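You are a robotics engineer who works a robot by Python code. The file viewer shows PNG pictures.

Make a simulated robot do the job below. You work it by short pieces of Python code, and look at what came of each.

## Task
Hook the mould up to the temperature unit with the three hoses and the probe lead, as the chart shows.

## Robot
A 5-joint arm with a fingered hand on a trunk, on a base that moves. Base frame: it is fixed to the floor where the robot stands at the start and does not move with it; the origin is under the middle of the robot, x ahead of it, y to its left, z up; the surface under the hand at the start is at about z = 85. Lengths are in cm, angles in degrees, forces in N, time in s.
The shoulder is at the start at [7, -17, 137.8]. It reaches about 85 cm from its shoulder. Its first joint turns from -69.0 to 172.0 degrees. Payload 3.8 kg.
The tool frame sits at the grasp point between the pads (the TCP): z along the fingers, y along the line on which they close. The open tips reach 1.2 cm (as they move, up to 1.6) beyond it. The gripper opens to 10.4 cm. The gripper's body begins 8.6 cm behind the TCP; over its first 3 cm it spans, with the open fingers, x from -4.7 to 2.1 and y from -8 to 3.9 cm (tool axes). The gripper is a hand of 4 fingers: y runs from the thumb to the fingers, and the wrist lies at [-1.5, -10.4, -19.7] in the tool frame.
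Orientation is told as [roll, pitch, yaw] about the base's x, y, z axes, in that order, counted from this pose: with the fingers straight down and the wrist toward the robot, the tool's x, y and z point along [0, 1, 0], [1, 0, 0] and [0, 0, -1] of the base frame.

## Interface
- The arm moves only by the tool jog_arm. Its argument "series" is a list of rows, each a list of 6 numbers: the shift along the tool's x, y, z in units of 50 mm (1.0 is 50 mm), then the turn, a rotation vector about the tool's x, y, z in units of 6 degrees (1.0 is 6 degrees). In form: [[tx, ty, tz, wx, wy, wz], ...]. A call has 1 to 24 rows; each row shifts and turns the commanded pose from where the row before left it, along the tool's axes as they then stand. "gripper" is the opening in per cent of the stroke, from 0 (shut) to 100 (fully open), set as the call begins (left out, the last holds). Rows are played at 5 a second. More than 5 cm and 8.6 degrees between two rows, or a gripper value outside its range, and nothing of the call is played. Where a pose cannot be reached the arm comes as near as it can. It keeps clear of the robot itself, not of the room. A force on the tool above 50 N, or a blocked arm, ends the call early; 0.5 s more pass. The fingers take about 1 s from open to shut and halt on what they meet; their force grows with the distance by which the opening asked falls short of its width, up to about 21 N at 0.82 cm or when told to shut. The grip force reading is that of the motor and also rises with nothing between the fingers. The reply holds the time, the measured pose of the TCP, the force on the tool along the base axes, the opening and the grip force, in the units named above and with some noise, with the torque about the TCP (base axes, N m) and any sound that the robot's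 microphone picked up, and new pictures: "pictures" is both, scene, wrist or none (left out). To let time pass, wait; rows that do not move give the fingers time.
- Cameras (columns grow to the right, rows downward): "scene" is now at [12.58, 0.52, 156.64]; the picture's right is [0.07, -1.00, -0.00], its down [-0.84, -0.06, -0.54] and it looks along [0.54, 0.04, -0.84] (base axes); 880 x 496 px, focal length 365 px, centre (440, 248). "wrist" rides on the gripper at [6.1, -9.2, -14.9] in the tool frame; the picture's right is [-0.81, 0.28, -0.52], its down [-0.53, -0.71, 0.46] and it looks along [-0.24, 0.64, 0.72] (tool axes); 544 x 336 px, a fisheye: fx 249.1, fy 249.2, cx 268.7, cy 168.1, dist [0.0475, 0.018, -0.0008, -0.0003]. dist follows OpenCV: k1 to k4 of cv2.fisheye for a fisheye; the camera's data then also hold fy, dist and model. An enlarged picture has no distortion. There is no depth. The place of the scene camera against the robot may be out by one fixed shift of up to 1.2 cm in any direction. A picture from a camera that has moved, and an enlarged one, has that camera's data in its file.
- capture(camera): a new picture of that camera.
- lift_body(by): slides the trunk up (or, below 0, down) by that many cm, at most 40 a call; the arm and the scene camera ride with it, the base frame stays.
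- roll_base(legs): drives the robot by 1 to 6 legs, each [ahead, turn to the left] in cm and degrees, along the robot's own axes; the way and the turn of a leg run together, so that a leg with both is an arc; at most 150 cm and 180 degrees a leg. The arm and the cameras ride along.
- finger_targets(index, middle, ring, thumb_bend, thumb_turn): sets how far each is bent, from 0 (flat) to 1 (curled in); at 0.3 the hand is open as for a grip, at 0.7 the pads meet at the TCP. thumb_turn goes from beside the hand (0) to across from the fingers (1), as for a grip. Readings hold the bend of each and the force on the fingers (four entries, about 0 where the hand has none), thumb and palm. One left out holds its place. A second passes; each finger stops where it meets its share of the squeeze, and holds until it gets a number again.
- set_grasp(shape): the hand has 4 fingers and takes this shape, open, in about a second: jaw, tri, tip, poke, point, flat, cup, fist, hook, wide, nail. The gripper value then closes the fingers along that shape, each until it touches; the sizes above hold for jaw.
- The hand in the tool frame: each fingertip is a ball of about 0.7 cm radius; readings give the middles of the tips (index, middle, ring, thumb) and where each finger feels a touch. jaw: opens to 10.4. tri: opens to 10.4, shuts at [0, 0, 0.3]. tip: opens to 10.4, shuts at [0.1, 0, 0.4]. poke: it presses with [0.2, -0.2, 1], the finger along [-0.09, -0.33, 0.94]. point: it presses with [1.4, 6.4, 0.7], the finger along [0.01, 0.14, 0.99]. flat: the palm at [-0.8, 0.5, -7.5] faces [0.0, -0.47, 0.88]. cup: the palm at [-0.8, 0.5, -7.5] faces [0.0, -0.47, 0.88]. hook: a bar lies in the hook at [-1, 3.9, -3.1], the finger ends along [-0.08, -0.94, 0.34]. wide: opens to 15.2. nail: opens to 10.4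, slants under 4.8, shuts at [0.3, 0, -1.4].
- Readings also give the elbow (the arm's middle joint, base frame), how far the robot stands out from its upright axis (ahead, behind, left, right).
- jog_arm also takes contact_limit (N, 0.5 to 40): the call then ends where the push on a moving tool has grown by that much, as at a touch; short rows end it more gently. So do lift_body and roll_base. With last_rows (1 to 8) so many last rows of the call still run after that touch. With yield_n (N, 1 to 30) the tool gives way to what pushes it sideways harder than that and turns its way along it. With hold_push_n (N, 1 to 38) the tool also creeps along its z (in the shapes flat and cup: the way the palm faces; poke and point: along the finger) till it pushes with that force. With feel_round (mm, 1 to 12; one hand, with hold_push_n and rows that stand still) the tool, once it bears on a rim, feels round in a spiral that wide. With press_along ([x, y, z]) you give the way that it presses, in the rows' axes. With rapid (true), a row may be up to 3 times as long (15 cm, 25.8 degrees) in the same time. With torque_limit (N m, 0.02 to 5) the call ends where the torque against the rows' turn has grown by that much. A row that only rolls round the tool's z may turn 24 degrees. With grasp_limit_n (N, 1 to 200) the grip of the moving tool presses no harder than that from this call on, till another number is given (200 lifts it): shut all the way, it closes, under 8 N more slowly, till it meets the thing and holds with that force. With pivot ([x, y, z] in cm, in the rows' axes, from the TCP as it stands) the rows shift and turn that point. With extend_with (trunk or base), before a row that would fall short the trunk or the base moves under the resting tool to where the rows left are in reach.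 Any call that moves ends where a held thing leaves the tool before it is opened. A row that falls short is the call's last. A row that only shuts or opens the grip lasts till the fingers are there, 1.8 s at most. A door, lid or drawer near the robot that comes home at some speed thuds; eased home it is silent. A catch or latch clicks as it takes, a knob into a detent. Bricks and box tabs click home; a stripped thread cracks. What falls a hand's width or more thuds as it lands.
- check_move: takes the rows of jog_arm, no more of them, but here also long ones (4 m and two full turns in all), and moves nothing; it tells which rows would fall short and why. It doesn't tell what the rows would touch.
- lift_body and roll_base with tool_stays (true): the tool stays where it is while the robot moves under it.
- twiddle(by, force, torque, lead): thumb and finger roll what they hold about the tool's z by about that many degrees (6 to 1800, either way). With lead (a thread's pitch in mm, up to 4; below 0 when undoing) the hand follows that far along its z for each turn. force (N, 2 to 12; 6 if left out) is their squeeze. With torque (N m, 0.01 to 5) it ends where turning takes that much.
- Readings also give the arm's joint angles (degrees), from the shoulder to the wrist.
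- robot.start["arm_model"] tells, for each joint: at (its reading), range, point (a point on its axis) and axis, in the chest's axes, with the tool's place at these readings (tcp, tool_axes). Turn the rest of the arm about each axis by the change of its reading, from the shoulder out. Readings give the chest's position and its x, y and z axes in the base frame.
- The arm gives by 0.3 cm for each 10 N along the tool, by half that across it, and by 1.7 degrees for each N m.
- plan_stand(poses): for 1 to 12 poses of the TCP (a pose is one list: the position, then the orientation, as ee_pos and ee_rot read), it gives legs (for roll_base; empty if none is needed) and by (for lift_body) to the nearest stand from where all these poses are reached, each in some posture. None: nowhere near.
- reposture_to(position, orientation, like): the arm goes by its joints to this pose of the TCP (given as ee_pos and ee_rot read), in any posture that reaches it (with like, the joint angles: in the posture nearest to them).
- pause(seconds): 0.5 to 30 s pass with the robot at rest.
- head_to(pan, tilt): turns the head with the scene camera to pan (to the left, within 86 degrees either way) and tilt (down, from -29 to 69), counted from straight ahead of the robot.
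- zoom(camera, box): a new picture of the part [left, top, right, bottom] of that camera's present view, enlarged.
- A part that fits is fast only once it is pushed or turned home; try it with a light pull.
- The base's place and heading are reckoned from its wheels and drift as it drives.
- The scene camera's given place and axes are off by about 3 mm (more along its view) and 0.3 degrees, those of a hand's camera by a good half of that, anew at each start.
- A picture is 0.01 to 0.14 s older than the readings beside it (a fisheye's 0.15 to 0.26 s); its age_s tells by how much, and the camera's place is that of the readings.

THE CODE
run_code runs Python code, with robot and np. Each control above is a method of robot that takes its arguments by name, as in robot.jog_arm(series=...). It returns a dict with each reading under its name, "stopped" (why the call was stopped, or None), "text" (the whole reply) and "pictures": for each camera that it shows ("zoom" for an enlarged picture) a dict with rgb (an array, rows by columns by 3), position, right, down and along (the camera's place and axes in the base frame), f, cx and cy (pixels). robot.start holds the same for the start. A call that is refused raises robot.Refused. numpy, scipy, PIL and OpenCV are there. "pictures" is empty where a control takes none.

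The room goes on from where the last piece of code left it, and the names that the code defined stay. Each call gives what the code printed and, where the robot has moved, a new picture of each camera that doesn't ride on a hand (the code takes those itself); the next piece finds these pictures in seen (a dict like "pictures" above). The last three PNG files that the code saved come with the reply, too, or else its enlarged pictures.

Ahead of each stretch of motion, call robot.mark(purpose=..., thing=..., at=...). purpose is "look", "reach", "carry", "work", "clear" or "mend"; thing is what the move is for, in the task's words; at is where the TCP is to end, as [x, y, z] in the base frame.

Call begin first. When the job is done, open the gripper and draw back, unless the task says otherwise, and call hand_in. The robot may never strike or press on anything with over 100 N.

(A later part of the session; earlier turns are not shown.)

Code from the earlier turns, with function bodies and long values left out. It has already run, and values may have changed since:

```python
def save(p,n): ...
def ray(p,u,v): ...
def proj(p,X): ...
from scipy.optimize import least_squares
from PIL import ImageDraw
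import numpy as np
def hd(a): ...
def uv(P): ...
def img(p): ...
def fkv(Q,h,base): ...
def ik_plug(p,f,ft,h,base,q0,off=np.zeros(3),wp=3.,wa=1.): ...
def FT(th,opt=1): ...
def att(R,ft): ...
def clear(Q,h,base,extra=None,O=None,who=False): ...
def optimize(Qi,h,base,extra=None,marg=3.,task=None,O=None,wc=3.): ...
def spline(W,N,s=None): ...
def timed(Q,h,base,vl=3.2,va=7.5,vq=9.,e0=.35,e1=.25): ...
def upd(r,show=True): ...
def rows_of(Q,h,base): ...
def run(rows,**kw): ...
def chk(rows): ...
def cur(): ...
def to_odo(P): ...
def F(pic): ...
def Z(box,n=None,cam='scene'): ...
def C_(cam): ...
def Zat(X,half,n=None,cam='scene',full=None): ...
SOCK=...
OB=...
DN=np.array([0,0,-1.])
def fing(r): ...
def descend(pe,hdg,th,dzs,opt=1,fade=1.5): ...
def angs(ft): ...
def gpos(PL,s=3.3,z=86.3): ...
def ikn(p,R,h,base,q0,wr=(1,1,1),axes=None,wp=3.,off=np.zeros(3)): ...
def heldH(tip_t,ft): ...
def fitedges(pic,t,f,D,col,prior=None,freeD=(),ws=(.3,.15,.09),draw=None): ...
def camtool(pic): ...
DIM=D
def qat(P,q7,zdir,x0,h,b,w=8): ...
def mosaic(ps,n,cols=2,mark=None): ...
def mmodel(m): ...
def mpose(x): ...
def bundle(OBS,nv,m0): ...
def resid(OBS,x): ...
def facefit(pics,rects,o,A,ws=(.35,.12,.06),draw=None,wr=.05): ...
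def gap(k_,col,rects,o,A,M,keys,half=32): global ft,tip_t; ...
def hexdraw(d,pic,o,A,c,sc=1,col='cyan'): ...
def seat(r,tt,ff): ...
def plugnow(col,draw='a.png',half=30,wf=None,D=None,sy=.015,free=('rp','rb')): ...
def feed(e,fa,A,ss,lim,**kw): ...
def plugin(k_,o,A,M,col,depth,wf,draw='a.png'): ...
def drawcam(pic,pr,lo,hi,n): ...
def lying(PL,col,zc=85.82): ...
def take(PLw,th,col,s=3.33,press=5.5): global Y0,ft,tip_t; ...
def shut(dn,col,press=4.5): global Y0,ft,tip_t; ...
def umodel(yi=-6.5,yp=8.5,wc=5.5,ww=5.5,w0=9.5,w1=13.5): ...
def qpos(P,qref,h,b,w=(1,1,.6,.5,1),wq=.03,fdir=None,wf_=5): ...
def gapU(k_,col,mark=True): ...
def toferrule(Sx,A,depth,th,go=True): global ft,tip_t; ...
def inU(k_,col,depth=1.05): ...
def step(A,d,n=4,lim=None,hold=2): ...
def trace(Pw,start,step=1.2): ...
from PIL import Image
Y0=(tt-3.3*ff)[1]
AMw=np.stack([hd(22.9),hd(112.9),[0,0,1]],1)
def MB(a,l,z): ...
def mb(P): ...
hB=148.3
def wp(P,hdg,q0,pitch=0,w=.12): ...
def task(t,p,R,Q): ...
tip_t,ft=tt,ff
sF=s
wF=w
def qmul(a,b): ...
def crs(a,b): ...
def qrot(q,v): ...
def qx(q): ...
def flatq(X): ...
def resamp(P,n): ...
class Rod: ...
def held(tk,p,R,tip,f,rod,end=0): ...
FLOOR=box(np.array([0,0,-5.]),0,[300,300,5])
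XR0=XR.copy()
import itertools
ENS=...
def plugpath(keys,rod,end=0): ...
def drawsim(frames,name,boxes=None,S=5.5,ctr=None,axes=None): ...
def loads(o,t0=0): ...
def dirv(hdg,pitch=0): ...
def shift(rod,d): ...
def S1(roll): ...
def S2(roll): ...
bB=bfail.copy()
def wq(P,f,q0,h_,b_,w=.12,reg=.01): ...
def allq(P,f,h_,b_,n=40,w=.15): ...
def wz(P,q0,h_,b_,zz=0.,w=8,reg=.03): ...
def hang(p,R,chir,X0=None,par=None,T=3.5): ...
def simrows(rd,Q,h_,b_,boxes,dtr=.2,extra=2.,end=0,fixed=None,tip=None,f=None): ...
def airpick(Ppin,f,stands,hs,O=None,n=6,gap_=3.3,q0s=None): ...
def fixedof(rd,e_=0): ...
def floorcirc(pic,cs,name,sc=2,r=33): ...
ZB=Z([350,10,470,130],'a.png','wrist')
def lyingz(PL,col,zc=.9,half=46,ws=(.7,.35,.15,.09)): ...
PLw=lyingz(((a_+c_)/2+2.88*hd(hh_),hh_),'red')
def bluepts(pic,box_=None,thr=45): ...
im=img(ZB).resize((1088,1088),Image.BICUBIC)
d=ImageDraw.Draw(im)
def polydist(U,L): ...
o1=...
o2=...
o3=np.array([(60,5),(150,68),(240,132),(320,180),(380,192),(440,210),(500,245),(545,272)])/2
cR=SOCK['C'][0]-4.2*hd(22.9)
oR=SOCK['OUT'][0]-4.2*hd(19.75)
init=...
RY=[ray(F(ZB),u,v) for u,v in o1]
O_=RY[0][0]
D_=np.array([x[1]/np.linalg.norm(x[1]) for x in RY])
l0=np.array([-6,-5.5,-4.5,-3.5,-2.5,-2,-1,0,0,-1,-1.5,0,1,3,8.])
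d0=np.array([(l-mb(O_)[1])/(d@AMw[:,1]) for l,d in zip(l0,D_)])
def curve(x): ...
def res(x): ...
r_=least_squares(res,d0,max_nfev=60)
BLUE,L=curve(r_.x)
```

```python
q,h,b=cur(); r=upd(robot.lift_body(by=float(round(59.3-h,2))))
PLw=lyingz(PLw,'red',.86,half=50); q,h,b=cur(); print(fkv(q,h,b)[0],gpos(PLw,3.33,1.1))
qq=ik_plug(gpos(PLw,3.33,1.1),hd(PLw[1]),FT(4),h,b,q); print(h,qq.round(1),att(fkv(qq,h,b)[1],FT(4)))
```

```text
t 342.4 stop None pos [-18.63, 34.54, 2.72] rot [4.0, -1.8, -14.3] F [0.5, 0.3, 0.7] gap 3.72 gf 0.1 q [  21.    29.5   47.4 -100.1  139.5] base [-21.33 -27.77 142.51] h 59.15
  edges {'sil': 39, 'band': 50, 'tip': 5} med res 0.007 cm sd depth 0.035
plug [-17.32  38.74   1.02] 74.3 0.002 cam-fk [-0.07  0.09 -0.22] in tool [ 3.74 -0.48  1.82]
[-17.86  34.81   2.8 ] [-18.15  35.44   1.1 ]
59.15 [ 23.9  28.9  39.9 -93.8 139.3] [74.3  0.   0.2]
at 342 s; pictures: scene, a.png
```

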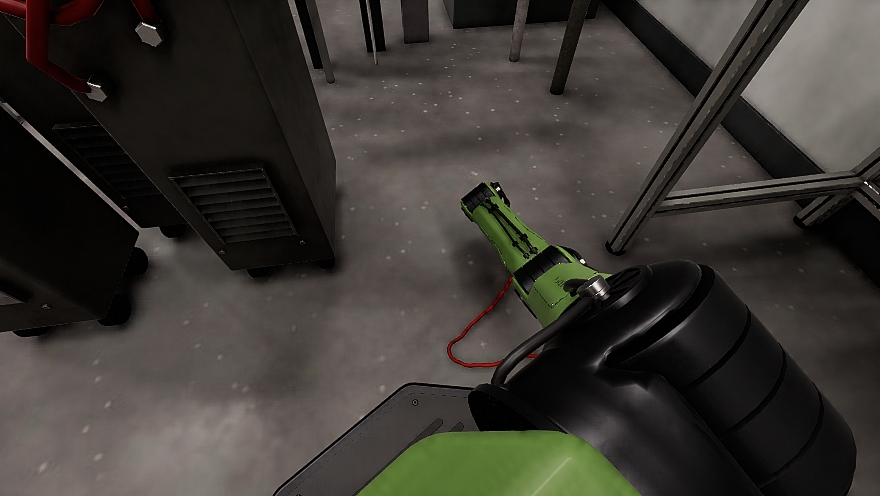

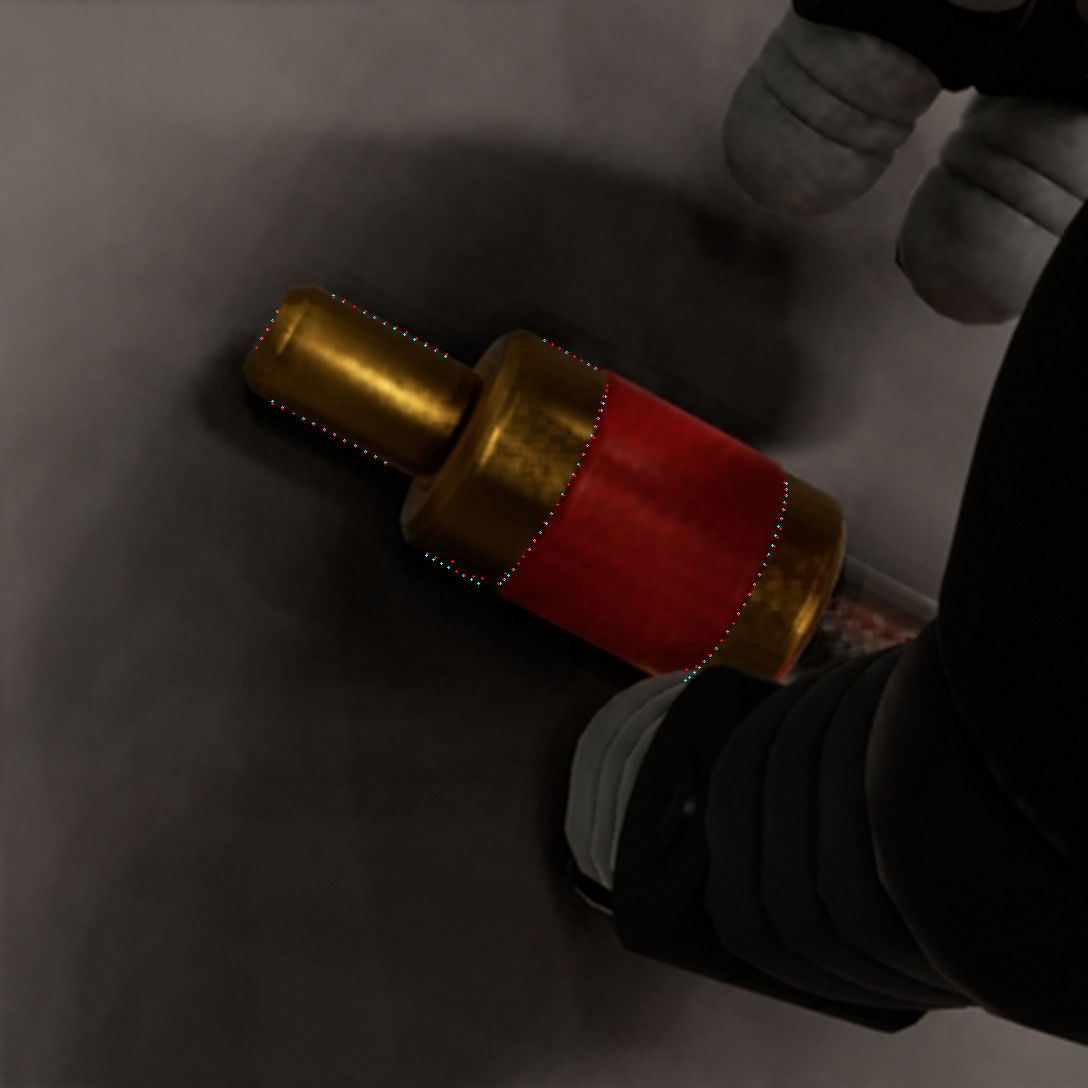

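```python
def takez(PLw,th,col,s=3.33,press=5.,zc=.95,grip=None):
    global tip_t,ft,Y0
    pe=gpos(PLw,s,zc); z0=fkv(*cur())[0][2]-zc; kw={} if grip is None else dict(gripper=grip)
    r=run(descend(pe,PLw[1],th,[x for x in (2.9,2.2,1.5,1.0,.7,.45,.2,0) if x<z0-.2]),contact_limit=3,**kw); fing(r)
    q,h,b=cur(); p,R,_=fkv(q,h,b); dn=[float(x) for x in R.T@DN]
    r=upd(robot.jog_arm(series=[[0]*6]*5,hold_push_n=press,press_along=dn)); fing(r)
    wf=C_('wrist'); z=Zat(PLw[0]-2.6*hd(PLw[1]),50,None,'wrist',wf); p,R=camtool(z); dc=p-fkv(*cur())[0]
    t_,f_,_=fitedges(z,PLw[0]+dc,hd(PLw[1]),DIM,col,prior=lambda t,f:[f[2]/.006],draw='b.png'); tip_t,ft=R.T@(t_-p),R.T@f_; print('plug in tool',tip_t,angs(ft),'z',t_[2]); seat(r,tip_t,ft)
    return dn
dn=takez(PLw,3.5,'red',s=3.36,press=5.,zc=1.1,grip=30); q,h,b=cur(); print(att(fkv(q,h,b)[1],FT(3.5)))
```

```text
t 344.3 stop stopped in row 6: the force on the tool changed by as much as was asked; the commanded pose now lies on the row's line, as far along as the tool got pos [-18.8, 34.98, 1.28] rot [3.1, -0.2, -14.4] F [1.2, -0.5, 2.4] gap 2.96 gf 0.1 q [ 24.5  29.   39.3 -94.5 138.4] base [-21.33 -27.79 142.51] h 59.14
    ['touch: [-, [-1.36, 2.04, 1.23], -, -]', "joints allow a turn about the tool's z of: [0.0, 0.0]", "stopped in row 6: the force on the tool changed by as much as was asked; the commanded pose now lies on the row's line, as far along as the tool got"]
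   tips [[0.9, 2.3, 0.41], [-0.91, 2.07, 0.33], [-2.5, -0.8, -5.52], [-0.03, -2.31, 0.25]] ff [0.0, 2.3, 0.1, 0.0, 0.0, 0.0] bend [0.57, 0.58, 0.95, 0.59, 1.0]
t 345.6 stop None pos [-18.77, 34.96, 1.24] rot [3.0, -0.2, -14.3] F [0.7, -1.2, 4.2] gap 3.02 gf 0.1 q [ 24.7  29.   39.  -94.4 138.3] base [-21.34 -27.8  142.51] h 59.14
    ['mean force: [0.42, -1.52, 4.19]', 'touch: [-, [-1.33, 1.98, 1.23], -, -]', "joints allow a turn about the tool's z of: [0.0, 0.0]"]
   tips [[0.9, 2.3, 0.41], [-0.91, 2.07, 0.33], [-2.5, -0.8, -5.52], [0.0, -2.39, 0.31]] ff [0.0, 4.2, 0.0, 0.0, 0.0, 0.1] bend [0.57, 0.58, 0.95, 0.58, 1.0]
  edges {'sil': 36, 'band': 52, 'tip': 4} med res 0.006 cm sd depth 0.080
plug in tool [ 3.36 -0.16  0.25] [ 1.7 -1. ] z 1.11721457551998
  seat: tip z minus axis z (index, middle, thumb) [0.23 0.2  0.16] distance [2.43 2.16 2.29] s [2.5  4.31 3.32]
[74.4 -0.5 -0.2]
at 346 s; pictures: scene, b.png
```

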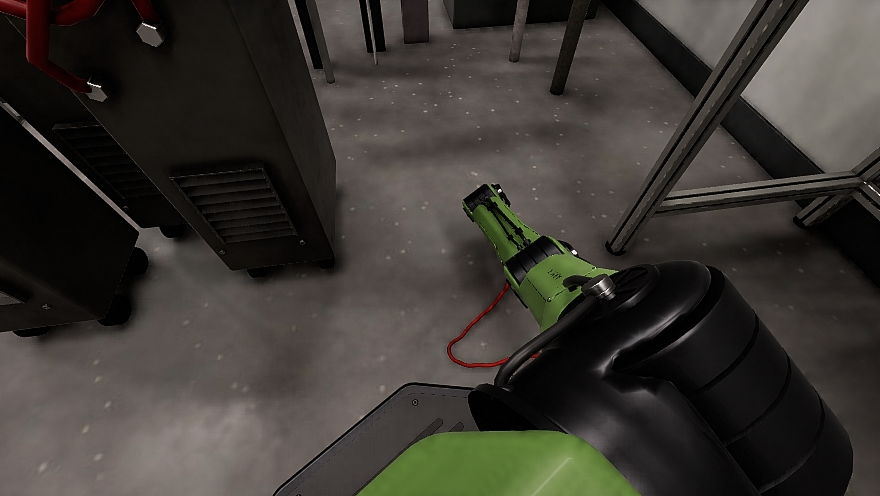

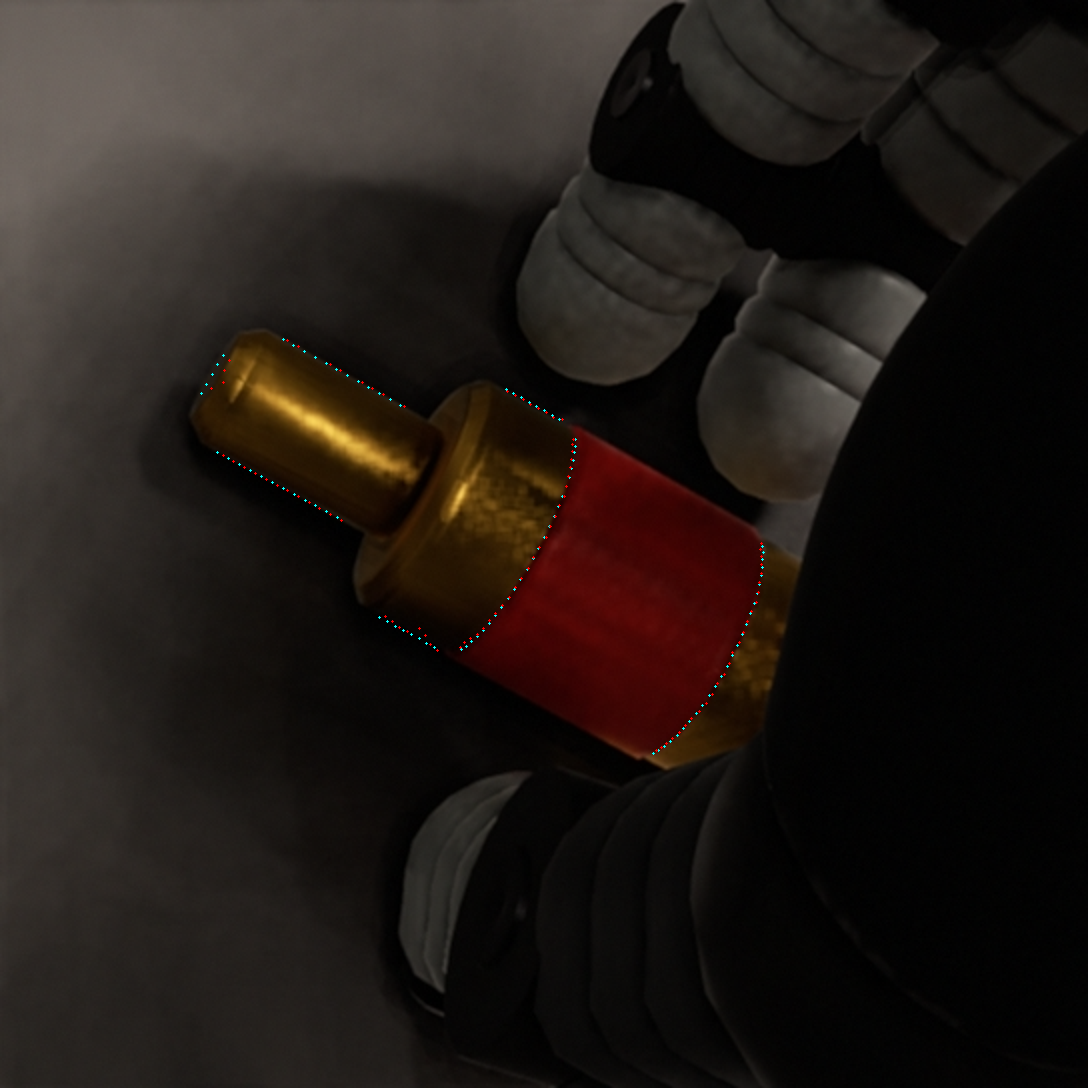

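```python
r,tt,ff=shut(dn,'red',4.5); tip_t,ft=tt,ff; Y0=(tt-3.3*ff)[1]
```

```text
t 347.9 stop None pos [-18.93, 34.85, 1.28] rot [3.4, -0.3, -14.3] F [0.0, -1.8, 2.1] gap 1.04 gf 21.5 q [ 24.   29.   40.4 -94.9 138.7] base [-21.34 -27.78 142.53] h 59.14
    ['mean force: [2.69, -1.01, 4.39]', 'touch: [[1.03, 0.59, 0.42], [-0.74, 0.52, 0.58], -, [0.14, -1.19, 0.27]]', "joints allow a turn about the tool's z of: [0.0, 0.0]"]
   tips [[1.05, 1.03, 0.4], [-0.65, 0.99, 0.4], [-2.49, -0.7, -5.94], [0.06, -1.57, 0.31]] ff [8.7, 13.9, 0.0, 0.0, 20.5, 0.0] bend [0.68, 0.67, 0.98, 0.63, 1.0]
  edges {'sil': 37, 'band': 38, 'tip': 5} med res 0.006 cm sd depth 0.033
  in hand [ 3.33 -0.09  0.46] [2.6 2.7] was [ 3.36 -0.16  0.25] [ 1.7 -1. ] {}
  seat: tip z minus axis z (index, middle, thumb) [ 0.04  0.11 -0.  ] distance [1.23 1.27 1.32] s [2.22 3.92 3.34]
  y at pinch -0.24786082141850516
at 348 s; pictures: scene, a.png
```

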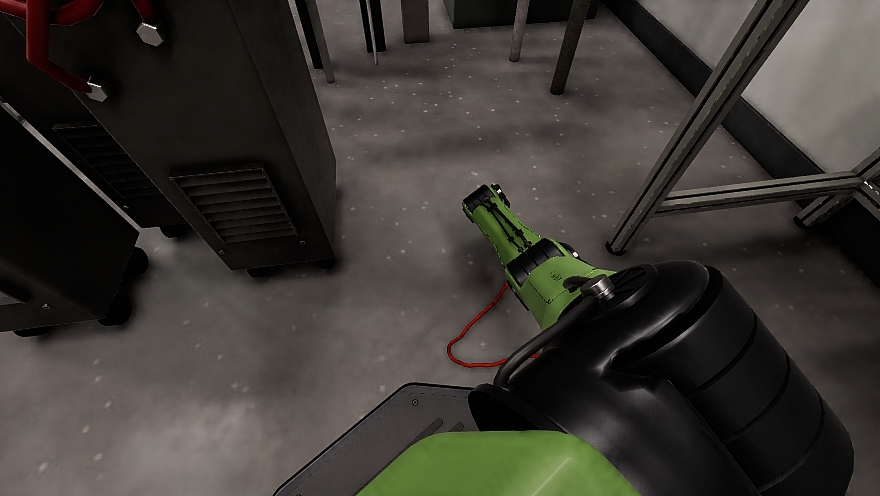

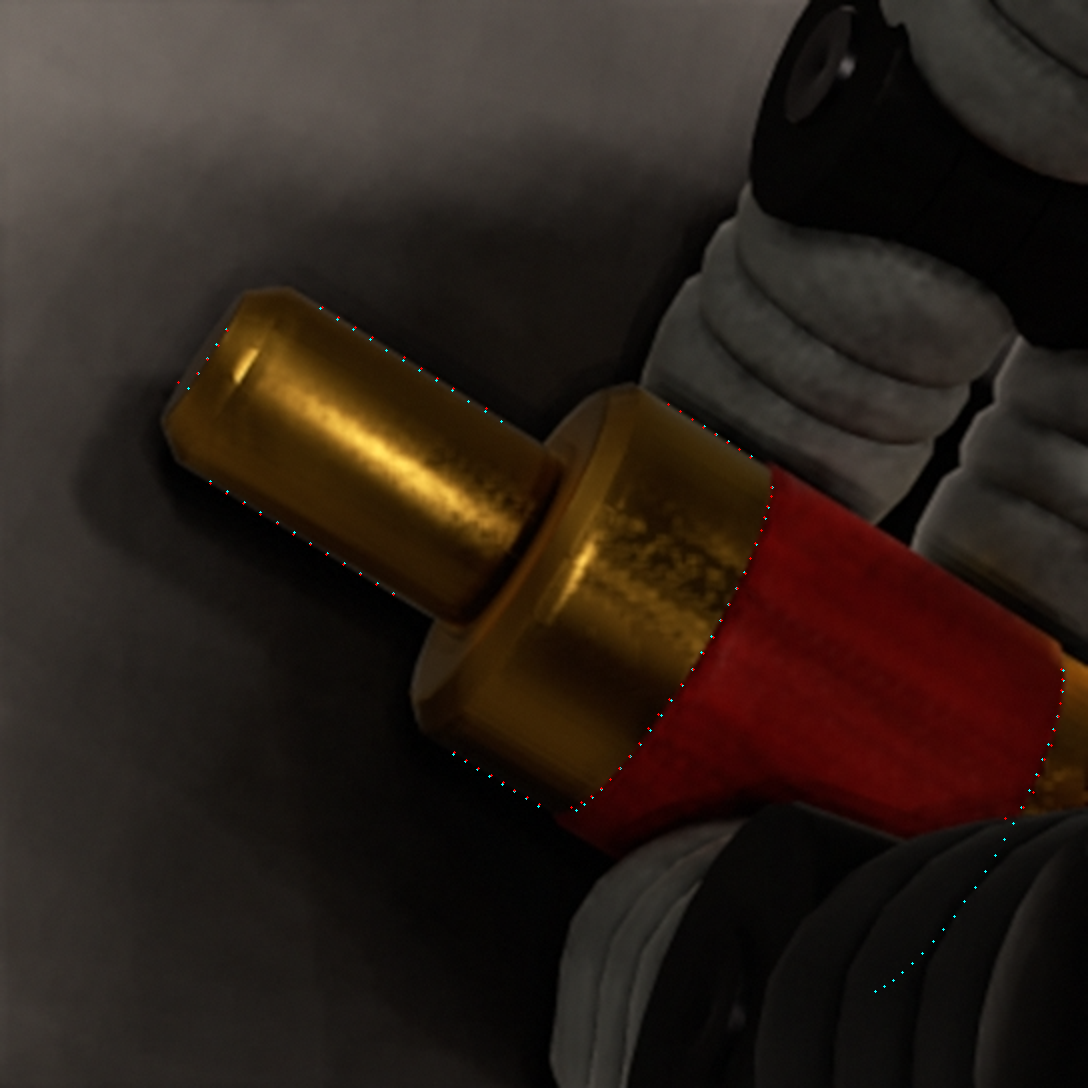

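```python
r=upd(robot.jog_arm(series=[[0]*6]*7,gripper=0,grasp_limit_n=5,hold_push_n=16,press_along=dn)); fing(r)
r=upd(robot.jog_arm(series=[[0]*6]*4,gripper=0,grasp_limit_n=200,hold_push_n=16,press_along=dn)); fing(r)
tt,ff,_,_=plugnow('red',sy=None,free=()); seat(r,tt,ff); print(tt-3.3*ff)
```

```text
t 349.5 stop None pos [-18.79, 35.24, 1.11] rot [3.3, 0.0, -14.5] F [2.9, -1.2, 15.3] gap 1.46 gf 5.8 q [ 24.9  29.1  38.2 -93.5 138.4] base [-21.48 -27.76 142.5 ] h 59.0
    ['mean force: [2.65, -0.76, 13.52]', 'touch: [[0.89, 0.6, 0.47], [-1.09, 0.69, 0.99], -, [0.11, -1.48, 0.44]]', "joints allow a turn about the tool's z of: [10.0, 0.0]"]
   tips [[0.72, 1.15, 0.42], [-0.91, 0.98, 0.34], [-2.53, -0.35, -6.47], [0.05, -1.83, 0.25]] ff [2.6, 14.6, 0.0, 0.0, 9.9, 0.0] bend [0.67, 0.68, 1.0, 0.62, 1.0]
t 350.6 stop None pos [-18.79, 35.14, 1.06] rot [3.3, 0.0, -14.6] F [2.1, -4.9, 16.6] gap 1.07 gf 20.8 q [ 24.9  29.   38.2 -93.7 138.6] base [-21.48 -27.77 142.52] h 59.01
    ['mean force: [2.62, -2.34, 16.45]', 'touch: [[0.81, 0.62, 0.58], [-0.68, 0.63, 0.52], -, [0.05, -1.24, 0.26]]', "joints allow a turn about the tool's z of: [0.0, 0.0]"]
   tips [[0.93, 0.97, 0.39], [-0.63, 0.94, 0.32], [-2.53, -0.35, -6.47], [0.11, -1.7, 0.4]] ff [12.2, 22.7, 0.1, 0.0, 26.3, 0.0] bend [0.68, 0.69, 1.0, 0.62, 1.0]
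  edges {'sil': 36, 'band': 37, 'tip': 5} med res 0.006 cm sd depth 0.035
  in hand [ 3.37 -0.21  0.41] [3.2 1.5] was [ 3.33 -0.09  0.46] [2.6 2.7] {}
  seat: tip z minus axis z (index, middle, thumb) [0.11 0.13 0.17] distance [1.25 1.26 1.41] s [2.41 3.97 3.29]
[ 0.08 -0.3   0.23]
at 351 s; pictures: scene, a.png
```

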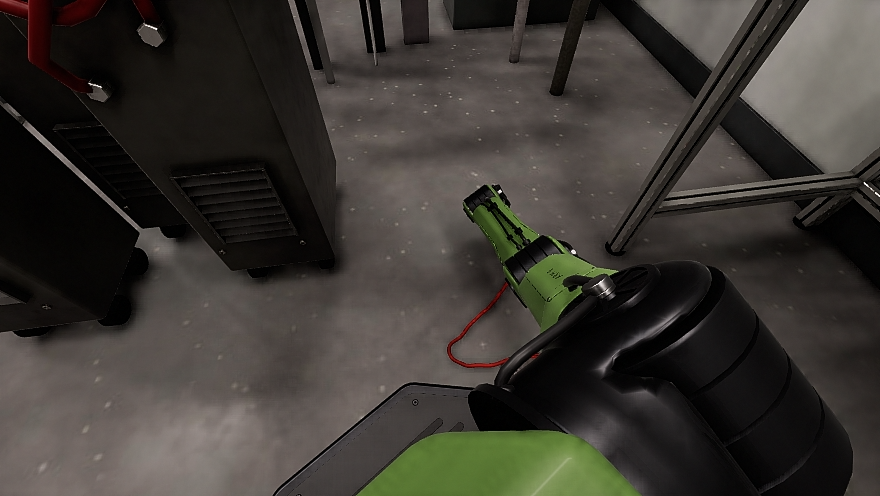

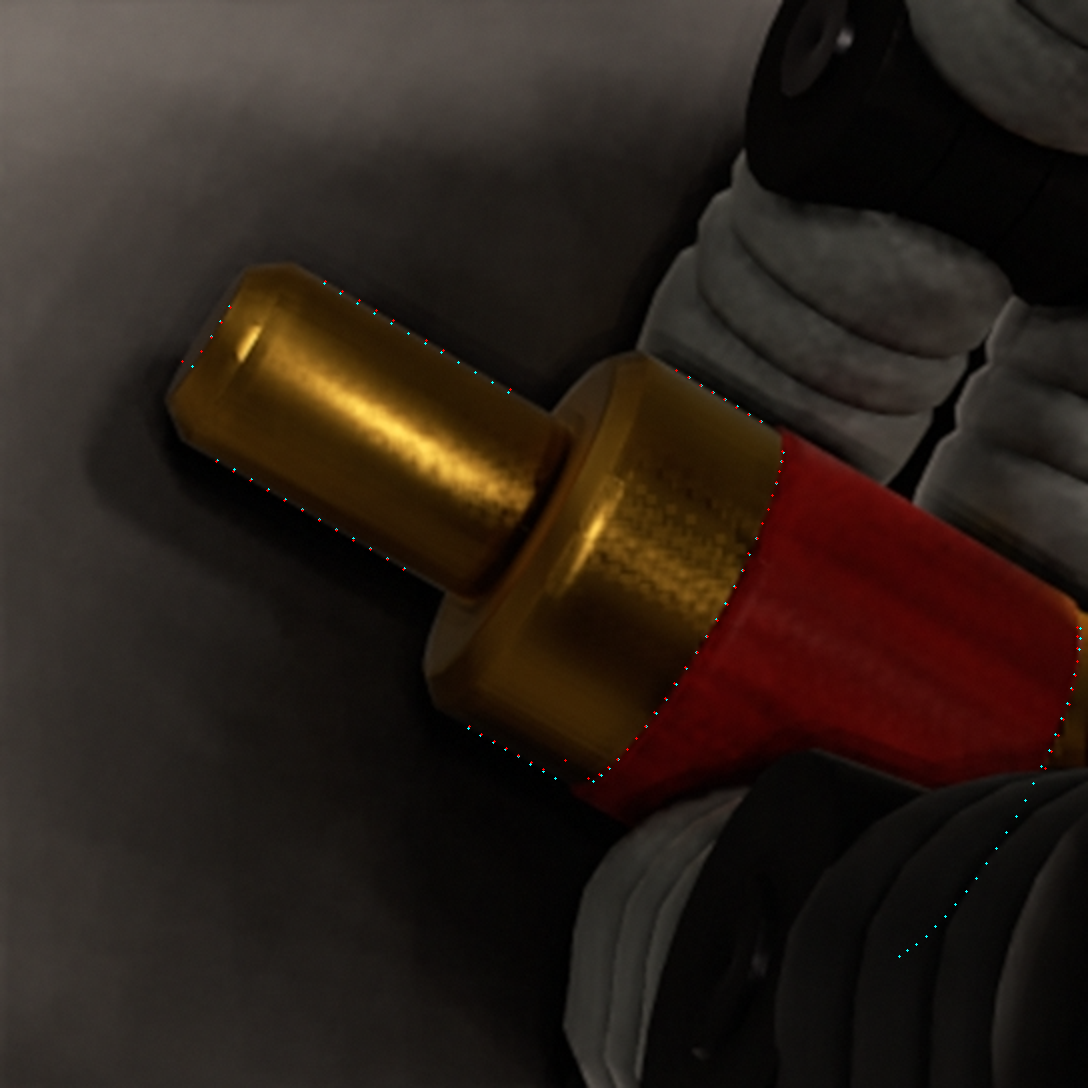

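```python
tip_t,ft=tt,ff; Y0=(tt-3.3*ff)[1]; q,h,b=cur(); ftn=ft.copy(); tipn=tip_t.copy()
def rel(bear,r_,z,b_): return np.r_[b_[:2]+r_*hd(b_[2]+bear)[:2],z]
for bear,r_,z in ((-35,48,18),(-45,46,18),(-25,46,18),(-35,44,14),(-40,42,12)):
    qs=wz(rel(bear,r_,z,b),np.array([-10,15,70,40,155.]),h,b,zz=.1,w=15); p,R,k=fkv(qs,h,b)
    print(bear,r_,qs.round(0),p.round(0),att(R,ft),R[:,2].round(1),'W uv',uv(k['W']).round(0),k['W'][2].round(0),'El',uv(k['El']).round(0),min(float(clear(qs,hh,b,heldH(tip_t,ft))) for hh in np.arange(59,149,3.)))
qS=wz(MB(-14,-1,97),np.array([-55,5,85,44,164.]),hB,bB,zz=.05,w=15); p,R,k=fkv(qS,hB,bB); print(qS.round(0),mb(p).round(1),att(R,ft),mb(k['W']).round(0),clear(qS,hB,bB,heldH(tip_t,ft),who=True))
```

```text
-35 48 [-28.  32.  88.  34. 128.] [-36.  19.  18.] [87.5 79.5 54.6] [-1.  -0.2  0.1] W uv [-9. 17.] 16.0 El [ 2. -4.] 9.544262503591547
-45 46 [-35.  43.  81.  50. 138.] [-27.  18.  18.] [102.8  75.6  61.2] [-0.9 -0.4  0.1] W uv [ 1. 17.] 17.0 El [ 7. -2.] 4.600827523694008
-25 46 [-27.  14.  96.  23. 113.] [-43.  14.  18.] [73.6 80.7 50.4] [-1.  -0.1  0.1] W uv [-19.  12.] 15.0 El [-6. -9.] 17.091448903514262
-35 44 [-32.  25.  88.  32. 127.] [-35.  15.  14.] [89.4 72.5 64.1] [-1.  -0.2  0.1] W uv [-10.  12.] 13.0 El [-0. -8.] 11.305815827796764
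-40 42 [-36.  27.  84.  37. 133.] [-30.  14.  12.] [92.7 67.2 68.1] [-1.  -0.2  0.1] W uv [-6. 10.] 12.0 El [ 2. -8.] 9.588497056939168
[-61.   4.  93.  30. 146.] [-14.   -1.   96.9] [25.9 30.2 79.7] [-20. -21. 104.] {'blue1': (2.3, (11,)), 'blue2': (5.8, (11,))}
at 351 s; pictures: none, as the robot has not moved
```

```python
for bear,r_,z in ((-45,56,24),(-40,54,24),(-40,50,24),(-45,52,20),(-38,50,20)):
    qs=wz(rel(bear,r_,z,b),np.array([-20,35,75,40,135.]),h,b,zz=.05,w=15); p,R,k=fkv(qs,h,b)
    print(bear,r_,qs.round(0),p.round(0),att(R,ft),R[:,2].round(1),'W uv',uv(k['W']).round(0),k['W'][2].round(0),'El',uv(k['El']).round(0),min(float(clear(qs,hh,b,heldH(tip_t,ft))) for hh in np.arange(59,149,3.)))
qL=wz(rel(-38,50,20,b),np.array([-20,35,75,40,135.]),h,b,zz=.05,w=15)
p0,R0_,_=fkv(q,h,b); q1=ikn(p0+[0,0,2.2],R0_,h,b,q,wr=(.25,)*3)
OF=dict(floor=FLOOR,legL=OB['legL'],table=OB['table'])
Qo=optimize(spline([q1,qL],16),h,b,heldH(tip_t,ft),marg=6,O=OF,task=lambda t,p,R,Q:.3*(p[:,2]-(3.3+17*np.sqrt(t)))); Qp=timed(np.vstack([q[None],Qo]),h,b,vl=3,va=8,vq=11)
p,R,_=fkv(Qp,h,b)
for i in range(0,len(Qp),2): print(Qp[i].round(0),p[i].round(1),att(R[i],ft),round(float(clear(Qp[i],h,b,heldH(tip_t,ft),O=OF)),1))
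rows=rows_of(Qp,h,b); print(len(rows)); chk(rows)
```

```text
-45 56 [-24.  52.  71.  56. 140.] [-28.  28.  24.] [124.3  86.7  33.1] [-0.9 -0.5  0. ] W uv [ 4. 28.] 22.0 El [7. 6.] 4.613388887482422
code20:28: RuntimeWarning: invalid value encountered in arcsin
  return np.array([head,pitch,np.degrees(np.arcsin(-y[2]/np.hypot(f[0],f[1])))]).round(1)
-40 54 [-24.  48.  80.  48. 133.] [-33.  26.  24.] [-81.1  89.1   nan] [-0.9 -0.4  0.1] W uv [-1. 27.] 21.0 El [5. 4.] 5.8027862635712495
-40 50 [-28.  48.  84.  51. 130.] [-32.  22.  24.] [-67.   88.2   nan] [-0.9 -0.5  0.1] W uv [-2. 24.] 21.0 El [6. 3.] 4.838265262503569
-45 52 [-29.  47.  75.  53. 137.] [-28.  24.  20.] [117.5  82.6  53.3] [-0.9 -0.4  0.1] W uv [ 3. 23.] 19.0 El [6. 2.] 4.8506315013975865
-38 50 [-27.  40.  84.  42. 127.] [-34.  21.  20.] [114.6  87.5  24.6] [-0.9 -0.3  0.1] W uv [-5. 21.] 18.0 El [ 4. -0.] 7.230058294462353
[ 25.  29.  38. -94. 139.] [-18.3  35.5   1. ] [72.7 -0.  -0.1] -0.1
[  22.   30.   50. -100.  138.] [-19.1  36.4   4.1] [75.   2.   0.1] 2.9
[ 18.  32.  63. -96. 136.] [-22.7  40.1   7.1] [83.8 10.   7.5] 5.7
[ 13.  33.  74. -88. 135.] [-26.2  42.6  10. ] [92.9 19.8 13.8] 8.3
[  7.  35.  83. -76. 134.] [-29.4  43.7  12.3] [102.1  30.   18.6] 10.5
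[  1.  37.  88. -61. 134.] [-32.4  43.5  14.1] [111.5  40.   22.5] 12.2
[ -5.  39.  91. -44. 134.] [-34.9  41.8  15.5] [121.3  49.5  25.8] 13.3
[-12.  40.  92. -24. 134.] [-36.7  38.6  16.6] [130.8  58.4  29.2] 13.9
[-17.  42.  90.  -3. 133.] [-37.3  34.   17.6] [139.   67.3  33.1] 14.2
[-22.  42.  88.  18. 131.] [-36.4  28.4  18.6] [143.7  76.4  37.1] 14.3
[-26.  40.  85.  34. 129.] [-34.8  23.7  19.5] [139.1  83.8  37.5] 13.9
[-27.  40.  84.  42. 127.] [-33.7  21.3  20. ] [114.6  87.5  24.6] 12.8
22
would fall short: row 20 (row 20: the arm can't take that pose from this posture; short by 1.0 cm and 3.0 degrees; no clear posture reaches the last pose from here; it does with the tool turned by [-11.0, 28.0, 0.0] degrees about the base axes; with extend_with the robot looks for a place from which the rows are in reach)
fingertips at the last pose, as now bent (base frame): [[-34.5, 21.1, 20.3], [-34.5, 21.1, 18.8], [-27.7, 22.3, 16.6], [-33.4, 18.6, 19.6]]
at 351 s; pictures: scene
```

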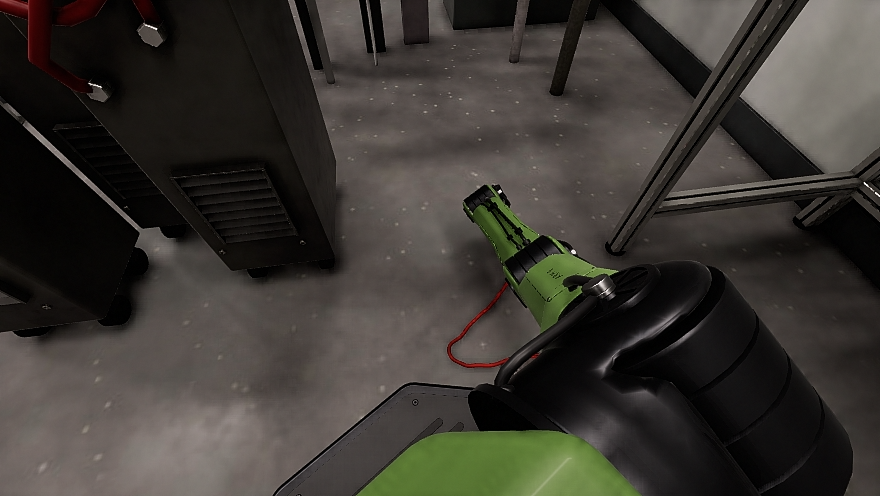

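```python
def reach(qs):
    q,h,b=cur(); Q=spline([q]+[np.array(x,float) for x in qs],22); r=robot.check_move(series=[[float(x) for x in w] for w in rows_of(Q,h,b)]); t=r['text'].split('\n')[0]
    import re; m=re.search(r'row (\d+)',t); return 'ok' if t.startswith('every') else (Q[int(m.group(1))].round(0),t[:150])
for qs in ([-27,40,84,25,127],[-27,40,84,42,127],[10,40,84,42,127],[30,40,84,42,127],[30,40,84,70,127],[30,40,84,42,160],[30,40,84,42,90],[30,40,60,42,127],[30,40,84,30,146]):
    print(qs,reach([Qp[10],qs]))
```

```text
[-27, 40, 84, 25, 127] ok
[-27, 40, 84, 42, 127] ok
[10, 40, 84, 42, 127] ok
[30, 40, 84, 42, 127] ok
[30, 40, 84, 70, 127] ok
[30, 40, 84, 42, 160] ok
[30, 40, 84, 42, 90] ok
[30, 40, 60, 42, 127] ok
[30, 40, 84, 30, 146] ok
at 351 s; pictures: scene
```

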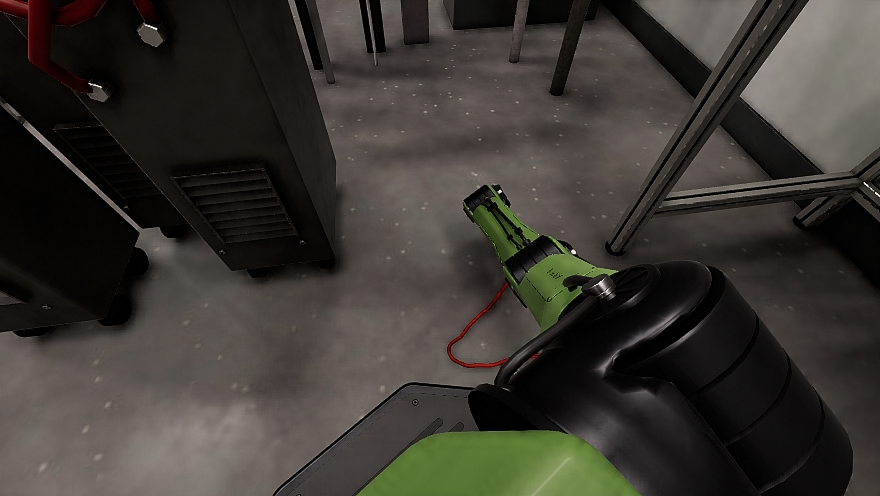

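```python
rows=[list(np.r_[R0_.T@np.array([.03,-.04,.55])/5,0,0,0])]+list(rows_of(Qp,h,b)); chk(rows)
HF,L_=resamp([np.r_[p0+R0_@(tip_t-5.8*ft)][:3]*[1,1,0],[-21.2,27,0],[-23.6,22,0],[-28,15.5,0],[-30,11.6,0],[-28,9.2,0],[-21.8,9.5,0],[-12.2,13.2,0],[-4.2,15.5,0]],22); print(L_)
HF=HF[0]+(HF-HF[0])*53.57/L_; HF[:,2]=.45; XF=np.vstack([p0+R0_@tip_t,HF,HF[-1]+5.8*hd(16.5)]); XF[[0,1,-2,-1],2]=.9
rd=Rod(XF,XR0,ENS); p,R,_=fkv(Qp,h,b); n_=len(Qp); tk=np.r_[np.arange(n_)*.2,n_*.2+.6,n_*.2+5,n_*.2+5.5,n_*.2+10]
pp=np.vstack([p,p[-1],p[-1]+[0,0,40],p[-1]+[0,0,40],p[-1]+[0,0,80]]); RR=np.concatenate([R]+[R[-1:]]*4); P_,Q_=held(tk,pp,RR,tip_t,ft,rd); o=rd.go(tk[-1]+1,P_,Q_,boxes=[FLOOR,OB['table']])
for x in o[3::5]: print(round(x[0],1),'pitch',(x[3]@RR[np.abs(tk-x[0]).argmin()])[:,1].round(1),'free plug r',np.linalg.norm(x[1][:,-2,:2]-b[:2],axis=1).round(0),'z',x[1][:,-2,2].round(0))
```

```text
every row is in reach
fingertips at the last pose, as now bent (base frame): [[-34.5, 21.1, 20.9], [-34.4, 21.1, 19.4], [-27.7, 22.3, 17.1], [-33.4, 18.6, 20.1]]
52.715819865983676
0.6 pitch [0.6 0.8 0.6 0.8 0.7 0.5] free plug r [46. 46. 46. 46. 46. 46.] z [1. 1. 1. 1. 1. 1.]
1.6 pitch [0.4 0.2 0.4 0.3 0.3 0.4] free plug r [46. 47. 47. 47. 47. 46.] z [1. 1. 1. 1. 1. 1.]
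2.6 pitch [ 0.1 -0.3  0.1 -0.2 -0.   0.2] free plug r [46. 47. 47. 47. 47. 46.] z [1. 1. 1. 1. 1. 1.]
3.6 pitch [ 0.1 -0.  -0.  -0.2 -0.   0.1] free plug r [47. 47. 48. 48. 47. 47.] z [1. 1. 1. 1. 1. 1.]
4.6 pitch [ 0.  -0.  -0.1 -0.2 -0.1  0. ] free plug r [47. 48. 47. 47. 47. 47.] z [1. 1. 1. 1. 1. 1.]
5.6 pitch [-0.1 -0.3 -0.2 -0.5 -0.2 -0. ] free plug r [47. 48. 48. 48. 48. 47.] z [1. 1. 1. 1. 1. 1.]
6.6 pitch [-0.3 -0.7 -0.4 -0.7 -0.5 -0.2] free plug r [48. 49. 48. 49. 48. 47.] z [1. 1. 1. 1. 1. 1.]
7.6 pitch [-0.1 -0.5 -0.3 -0.8 -0.3 -0.1] free plug r [49. 48. 48. 48. 48. 48.] z [1. 3. 1. 2. 2. 1.]
8.6 pitch [-0.1 -0.5 -0.2 -0.6 -0.3 -0.1] free plug r [49. 49. 48. 48. 48. 48.] z [4. 5. 2. 4. 4. 2.]
9.6 pitch [-0.1 -0.1 -0.2 -0.4 -0.2 -0. ] free plug r [51. 52. 49. 50. 51. 50.] z [6. 7. 6. 7. 7. 6.]
10.6 pitch [ 0.  -0.2  0.1  0.1 -0.   0.1] free plug r [52. 51. 49. 50. 51. 51.] z [10. 12.  9. 11. 11.  9.]
11.6 pitch [-0.   0.  -0.2 -0.   0.  -0. ] free plug r [52. 51. 49. 51. 52. 51.] z [19. 21. 18. 19. 19. 19.]
12.6 pitch [-0.   0.1  0.   0.   0.  -0. ] free plug r [52. 53. 51. 51. 52. 51.] z [28. 30. 27. 28. 28. 27.]
13.6 pitch [ 0.   0.1  0.1  0.  -0.   0. ] free plug r [52. 53. 51. 51. 52. 51.] z [37. 38. 36. 37. 37. 36.]
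14.6 pitch [ 0.  -0.1 -0.   0.   0.   0. ] free plug r [52. 52. 50. 51. 51. 51.] z [46. 47. 45. 46. 46. 45.]
15.6 pitch [ 0. -0. -0.  0.  0. -0.] free plug r [52. 52. 50. 51. 51. 51.] z [46. 47. 45. 46. 46. 45.]
at 351 s; pictures: scene
```

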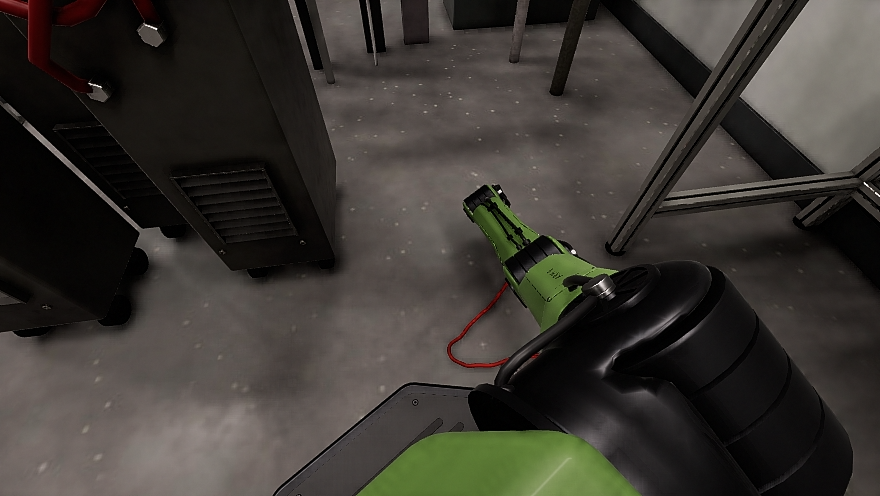

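```python
robot.mark(purpose='mend',thing='red hose',at=to_odo(p[-1]+[0,0,89]))
r=run(rows); fing(r)
tt,ff,_,_=plugnow('red',sy=None,free=()); seat(r,tt,ff); print(tt-3.3*ff); save(C_('wrist'),'w.png')
```

```text
t 355.8 stop None pos [-33.81, 20.09, 19.89] rot [93.1, 0.9, 111.9] F [-0.5, 0.0, -1.2] gap 0.98 gf 21.6 q [-27.9  39.4  84.6  42.1 126.8] base [-21.4  -27.78 142.51] h 59.09
    ['touch: [[0.89, 0.64, 0.36], [-0.68, 0.55, 0.37], -, [0.09, -1.15, 0.3]]', "joints allow a turn about the tool's z of: [0.0, -10.0]"]
   tips [[0.93, 0.97, 0.39], [-0.71, 0.96, 0.3], [-2.48, -0.38, -6.52], [0.11, -1.7, 0.4]] ff [8.8, 12.1, 0.1, 0.0, 20.7, 0.0] bend [0.68, 0.68, 1.0, 0.63, 1.0]
  edges {'sil': 36, 'band': 37, 'tip': 0} med res 0.003 cm sd depth 0.071
  in hand [ 3.46 -0.32  0.28] [1.4 0.3] was [ 3.37 -0.21  0.41] [3.2 1.5] {}
  seat: tip z minus axis z (index, middle, thumb) [0.18 0.13 0.21] distance [1.31 1.31 1.38] s [2.52 4.16 3.35]
[ 0.16 -0.34  0.19]
at 356 s; pictures: scene, a.png, w.png
```

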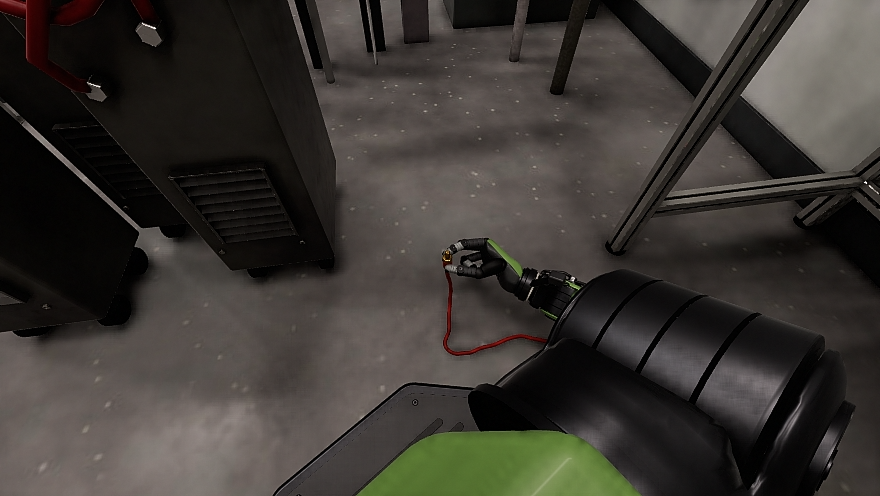

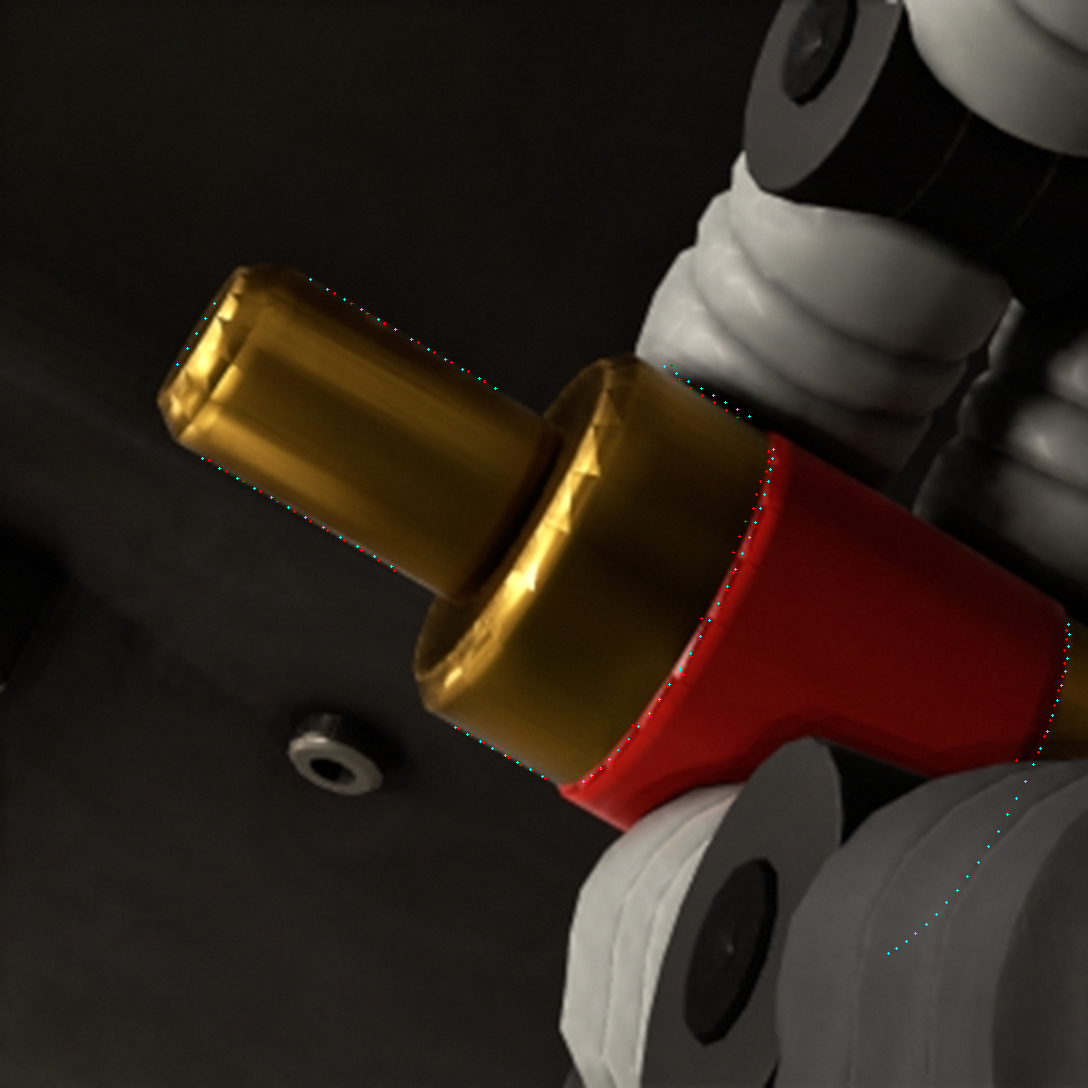

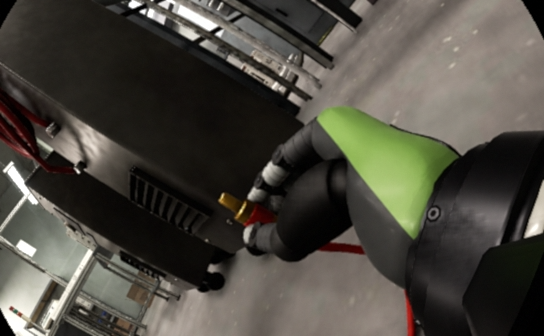

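```python
tip_t,ft=tt,ff; print(min(float(clear(cur()[0],hh,cur()[2],heldH(tip_t,ft))) for hh in np.arange(59,149,2.)))
r=upd(robot.lift_body(by=40)); sA=C_('scene')
if not r['stopped']:
    r=upd(robot.lift_body(by=40)); 
    if not r['stopped']: r=upd(robot.lift_body(by=float(round(148.4-cur()[1],1))))
r=upd(robot.pause(seconds=1.5)); fing(r)
tt,ff,_,_=plugnow('red',sy=None,free=()); seat(r,tt,ff); print(tt-3.3*ff); w=C_('wrist'); save(w,'w.png'); Z([380,200,620,400],'b.png')
```

```text
7.096440735505411
t 360.8 stop None pos [-33.84, 20.18, 59.9] rot [93.1, 1.0, 111.9] F [-0.3, 0.3, -1.1] gap 1.0 gf 21.1 q [-27.9  39.4  84.8  41.9 126.8] base [-21.34 -27.67 142.51] h 98.92
    ['touch: [[0.81, 0.61, 0.45], [-1.01, 0.58, 0.4], -, [-0.25, -1.16, 0.25]]']
t 366.2 stop None pos [-33.74, 20.14, 99.96] rot [93.0, 1.0, 111.8] F [0.0, -0.4, -0.6] gap 1.01 gf 20.9 q [-27.9  39.3  84.7  42.  126.7] base [-21.37 -27.77 142.51] h 139.03
    ['touch: [[0.7, 0.61, 0.47], [-0.93, 0.58, 0.35], -, [-0.18, -1.12, 0.35]]']
t 368.0 stop None pos [-33.72, 20.27, 109.25] rot [93.0, 0.9, 112.0] F [-0.7, 0.1, -0.3] gap 1.1 gf 20.9 q [-28.   39.6  84.8  42.  126.9] base [-21.4  -27.74 142.51] h 148.4
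    ['touch: [[0.66, 0.55, 0.37], [-1.0, 0.47, 0.28], -, [-0.24, -1.19, 0.32]]']
t 369.6 stop None pos [-33.75, 20.25, 109.3] rot [93.0, 0.9, 112.1] F [-0.6, -0.3, -1.1] gap 1.1 gf 21.0 q [-28.   39.6  84.9  42.  126.9] base [-21.41 -27.78 142.51] h 148.41
    ['mean force: [0.1, -0.13, -1.0]', 'touch: [[0.72, 0.65, 0.31], [-0.99, 0.47, 0.27], -, [-0.16, -1.16, 0.41]]']
   tips [[0.68, 0.97, 0.32], [-0.94, 0.88, 0.29], [-2.48, -0.38, -6.52], [-0.22, -1.74, 0.22]] ff [9.2, 12.2, 0.0, 0.0, 21.4, 0.0] bend [0.69, 0.69, 1.0, 0.63, 1.0]
  edges {'sil': 38, 'band': 28, 'tip': 3} med res 0.004 cm sd depth 0.051
  in hand [ 3.18 -0.38  0.3 ] [-3.5 -3.1] was [ 3.46 -0.32  0.28] [1.4 0.3] {}
  seat: tip z minus axis z (index, middle, thumb) [-0.14 -0.27 -0.28] distance [1.22 1.07 1.57] s [2.57 4.17 3.31]
[-0.11 -0.2   0.5 ]
at 372 s; pictures: scene, a.png, w.png, b.png
```

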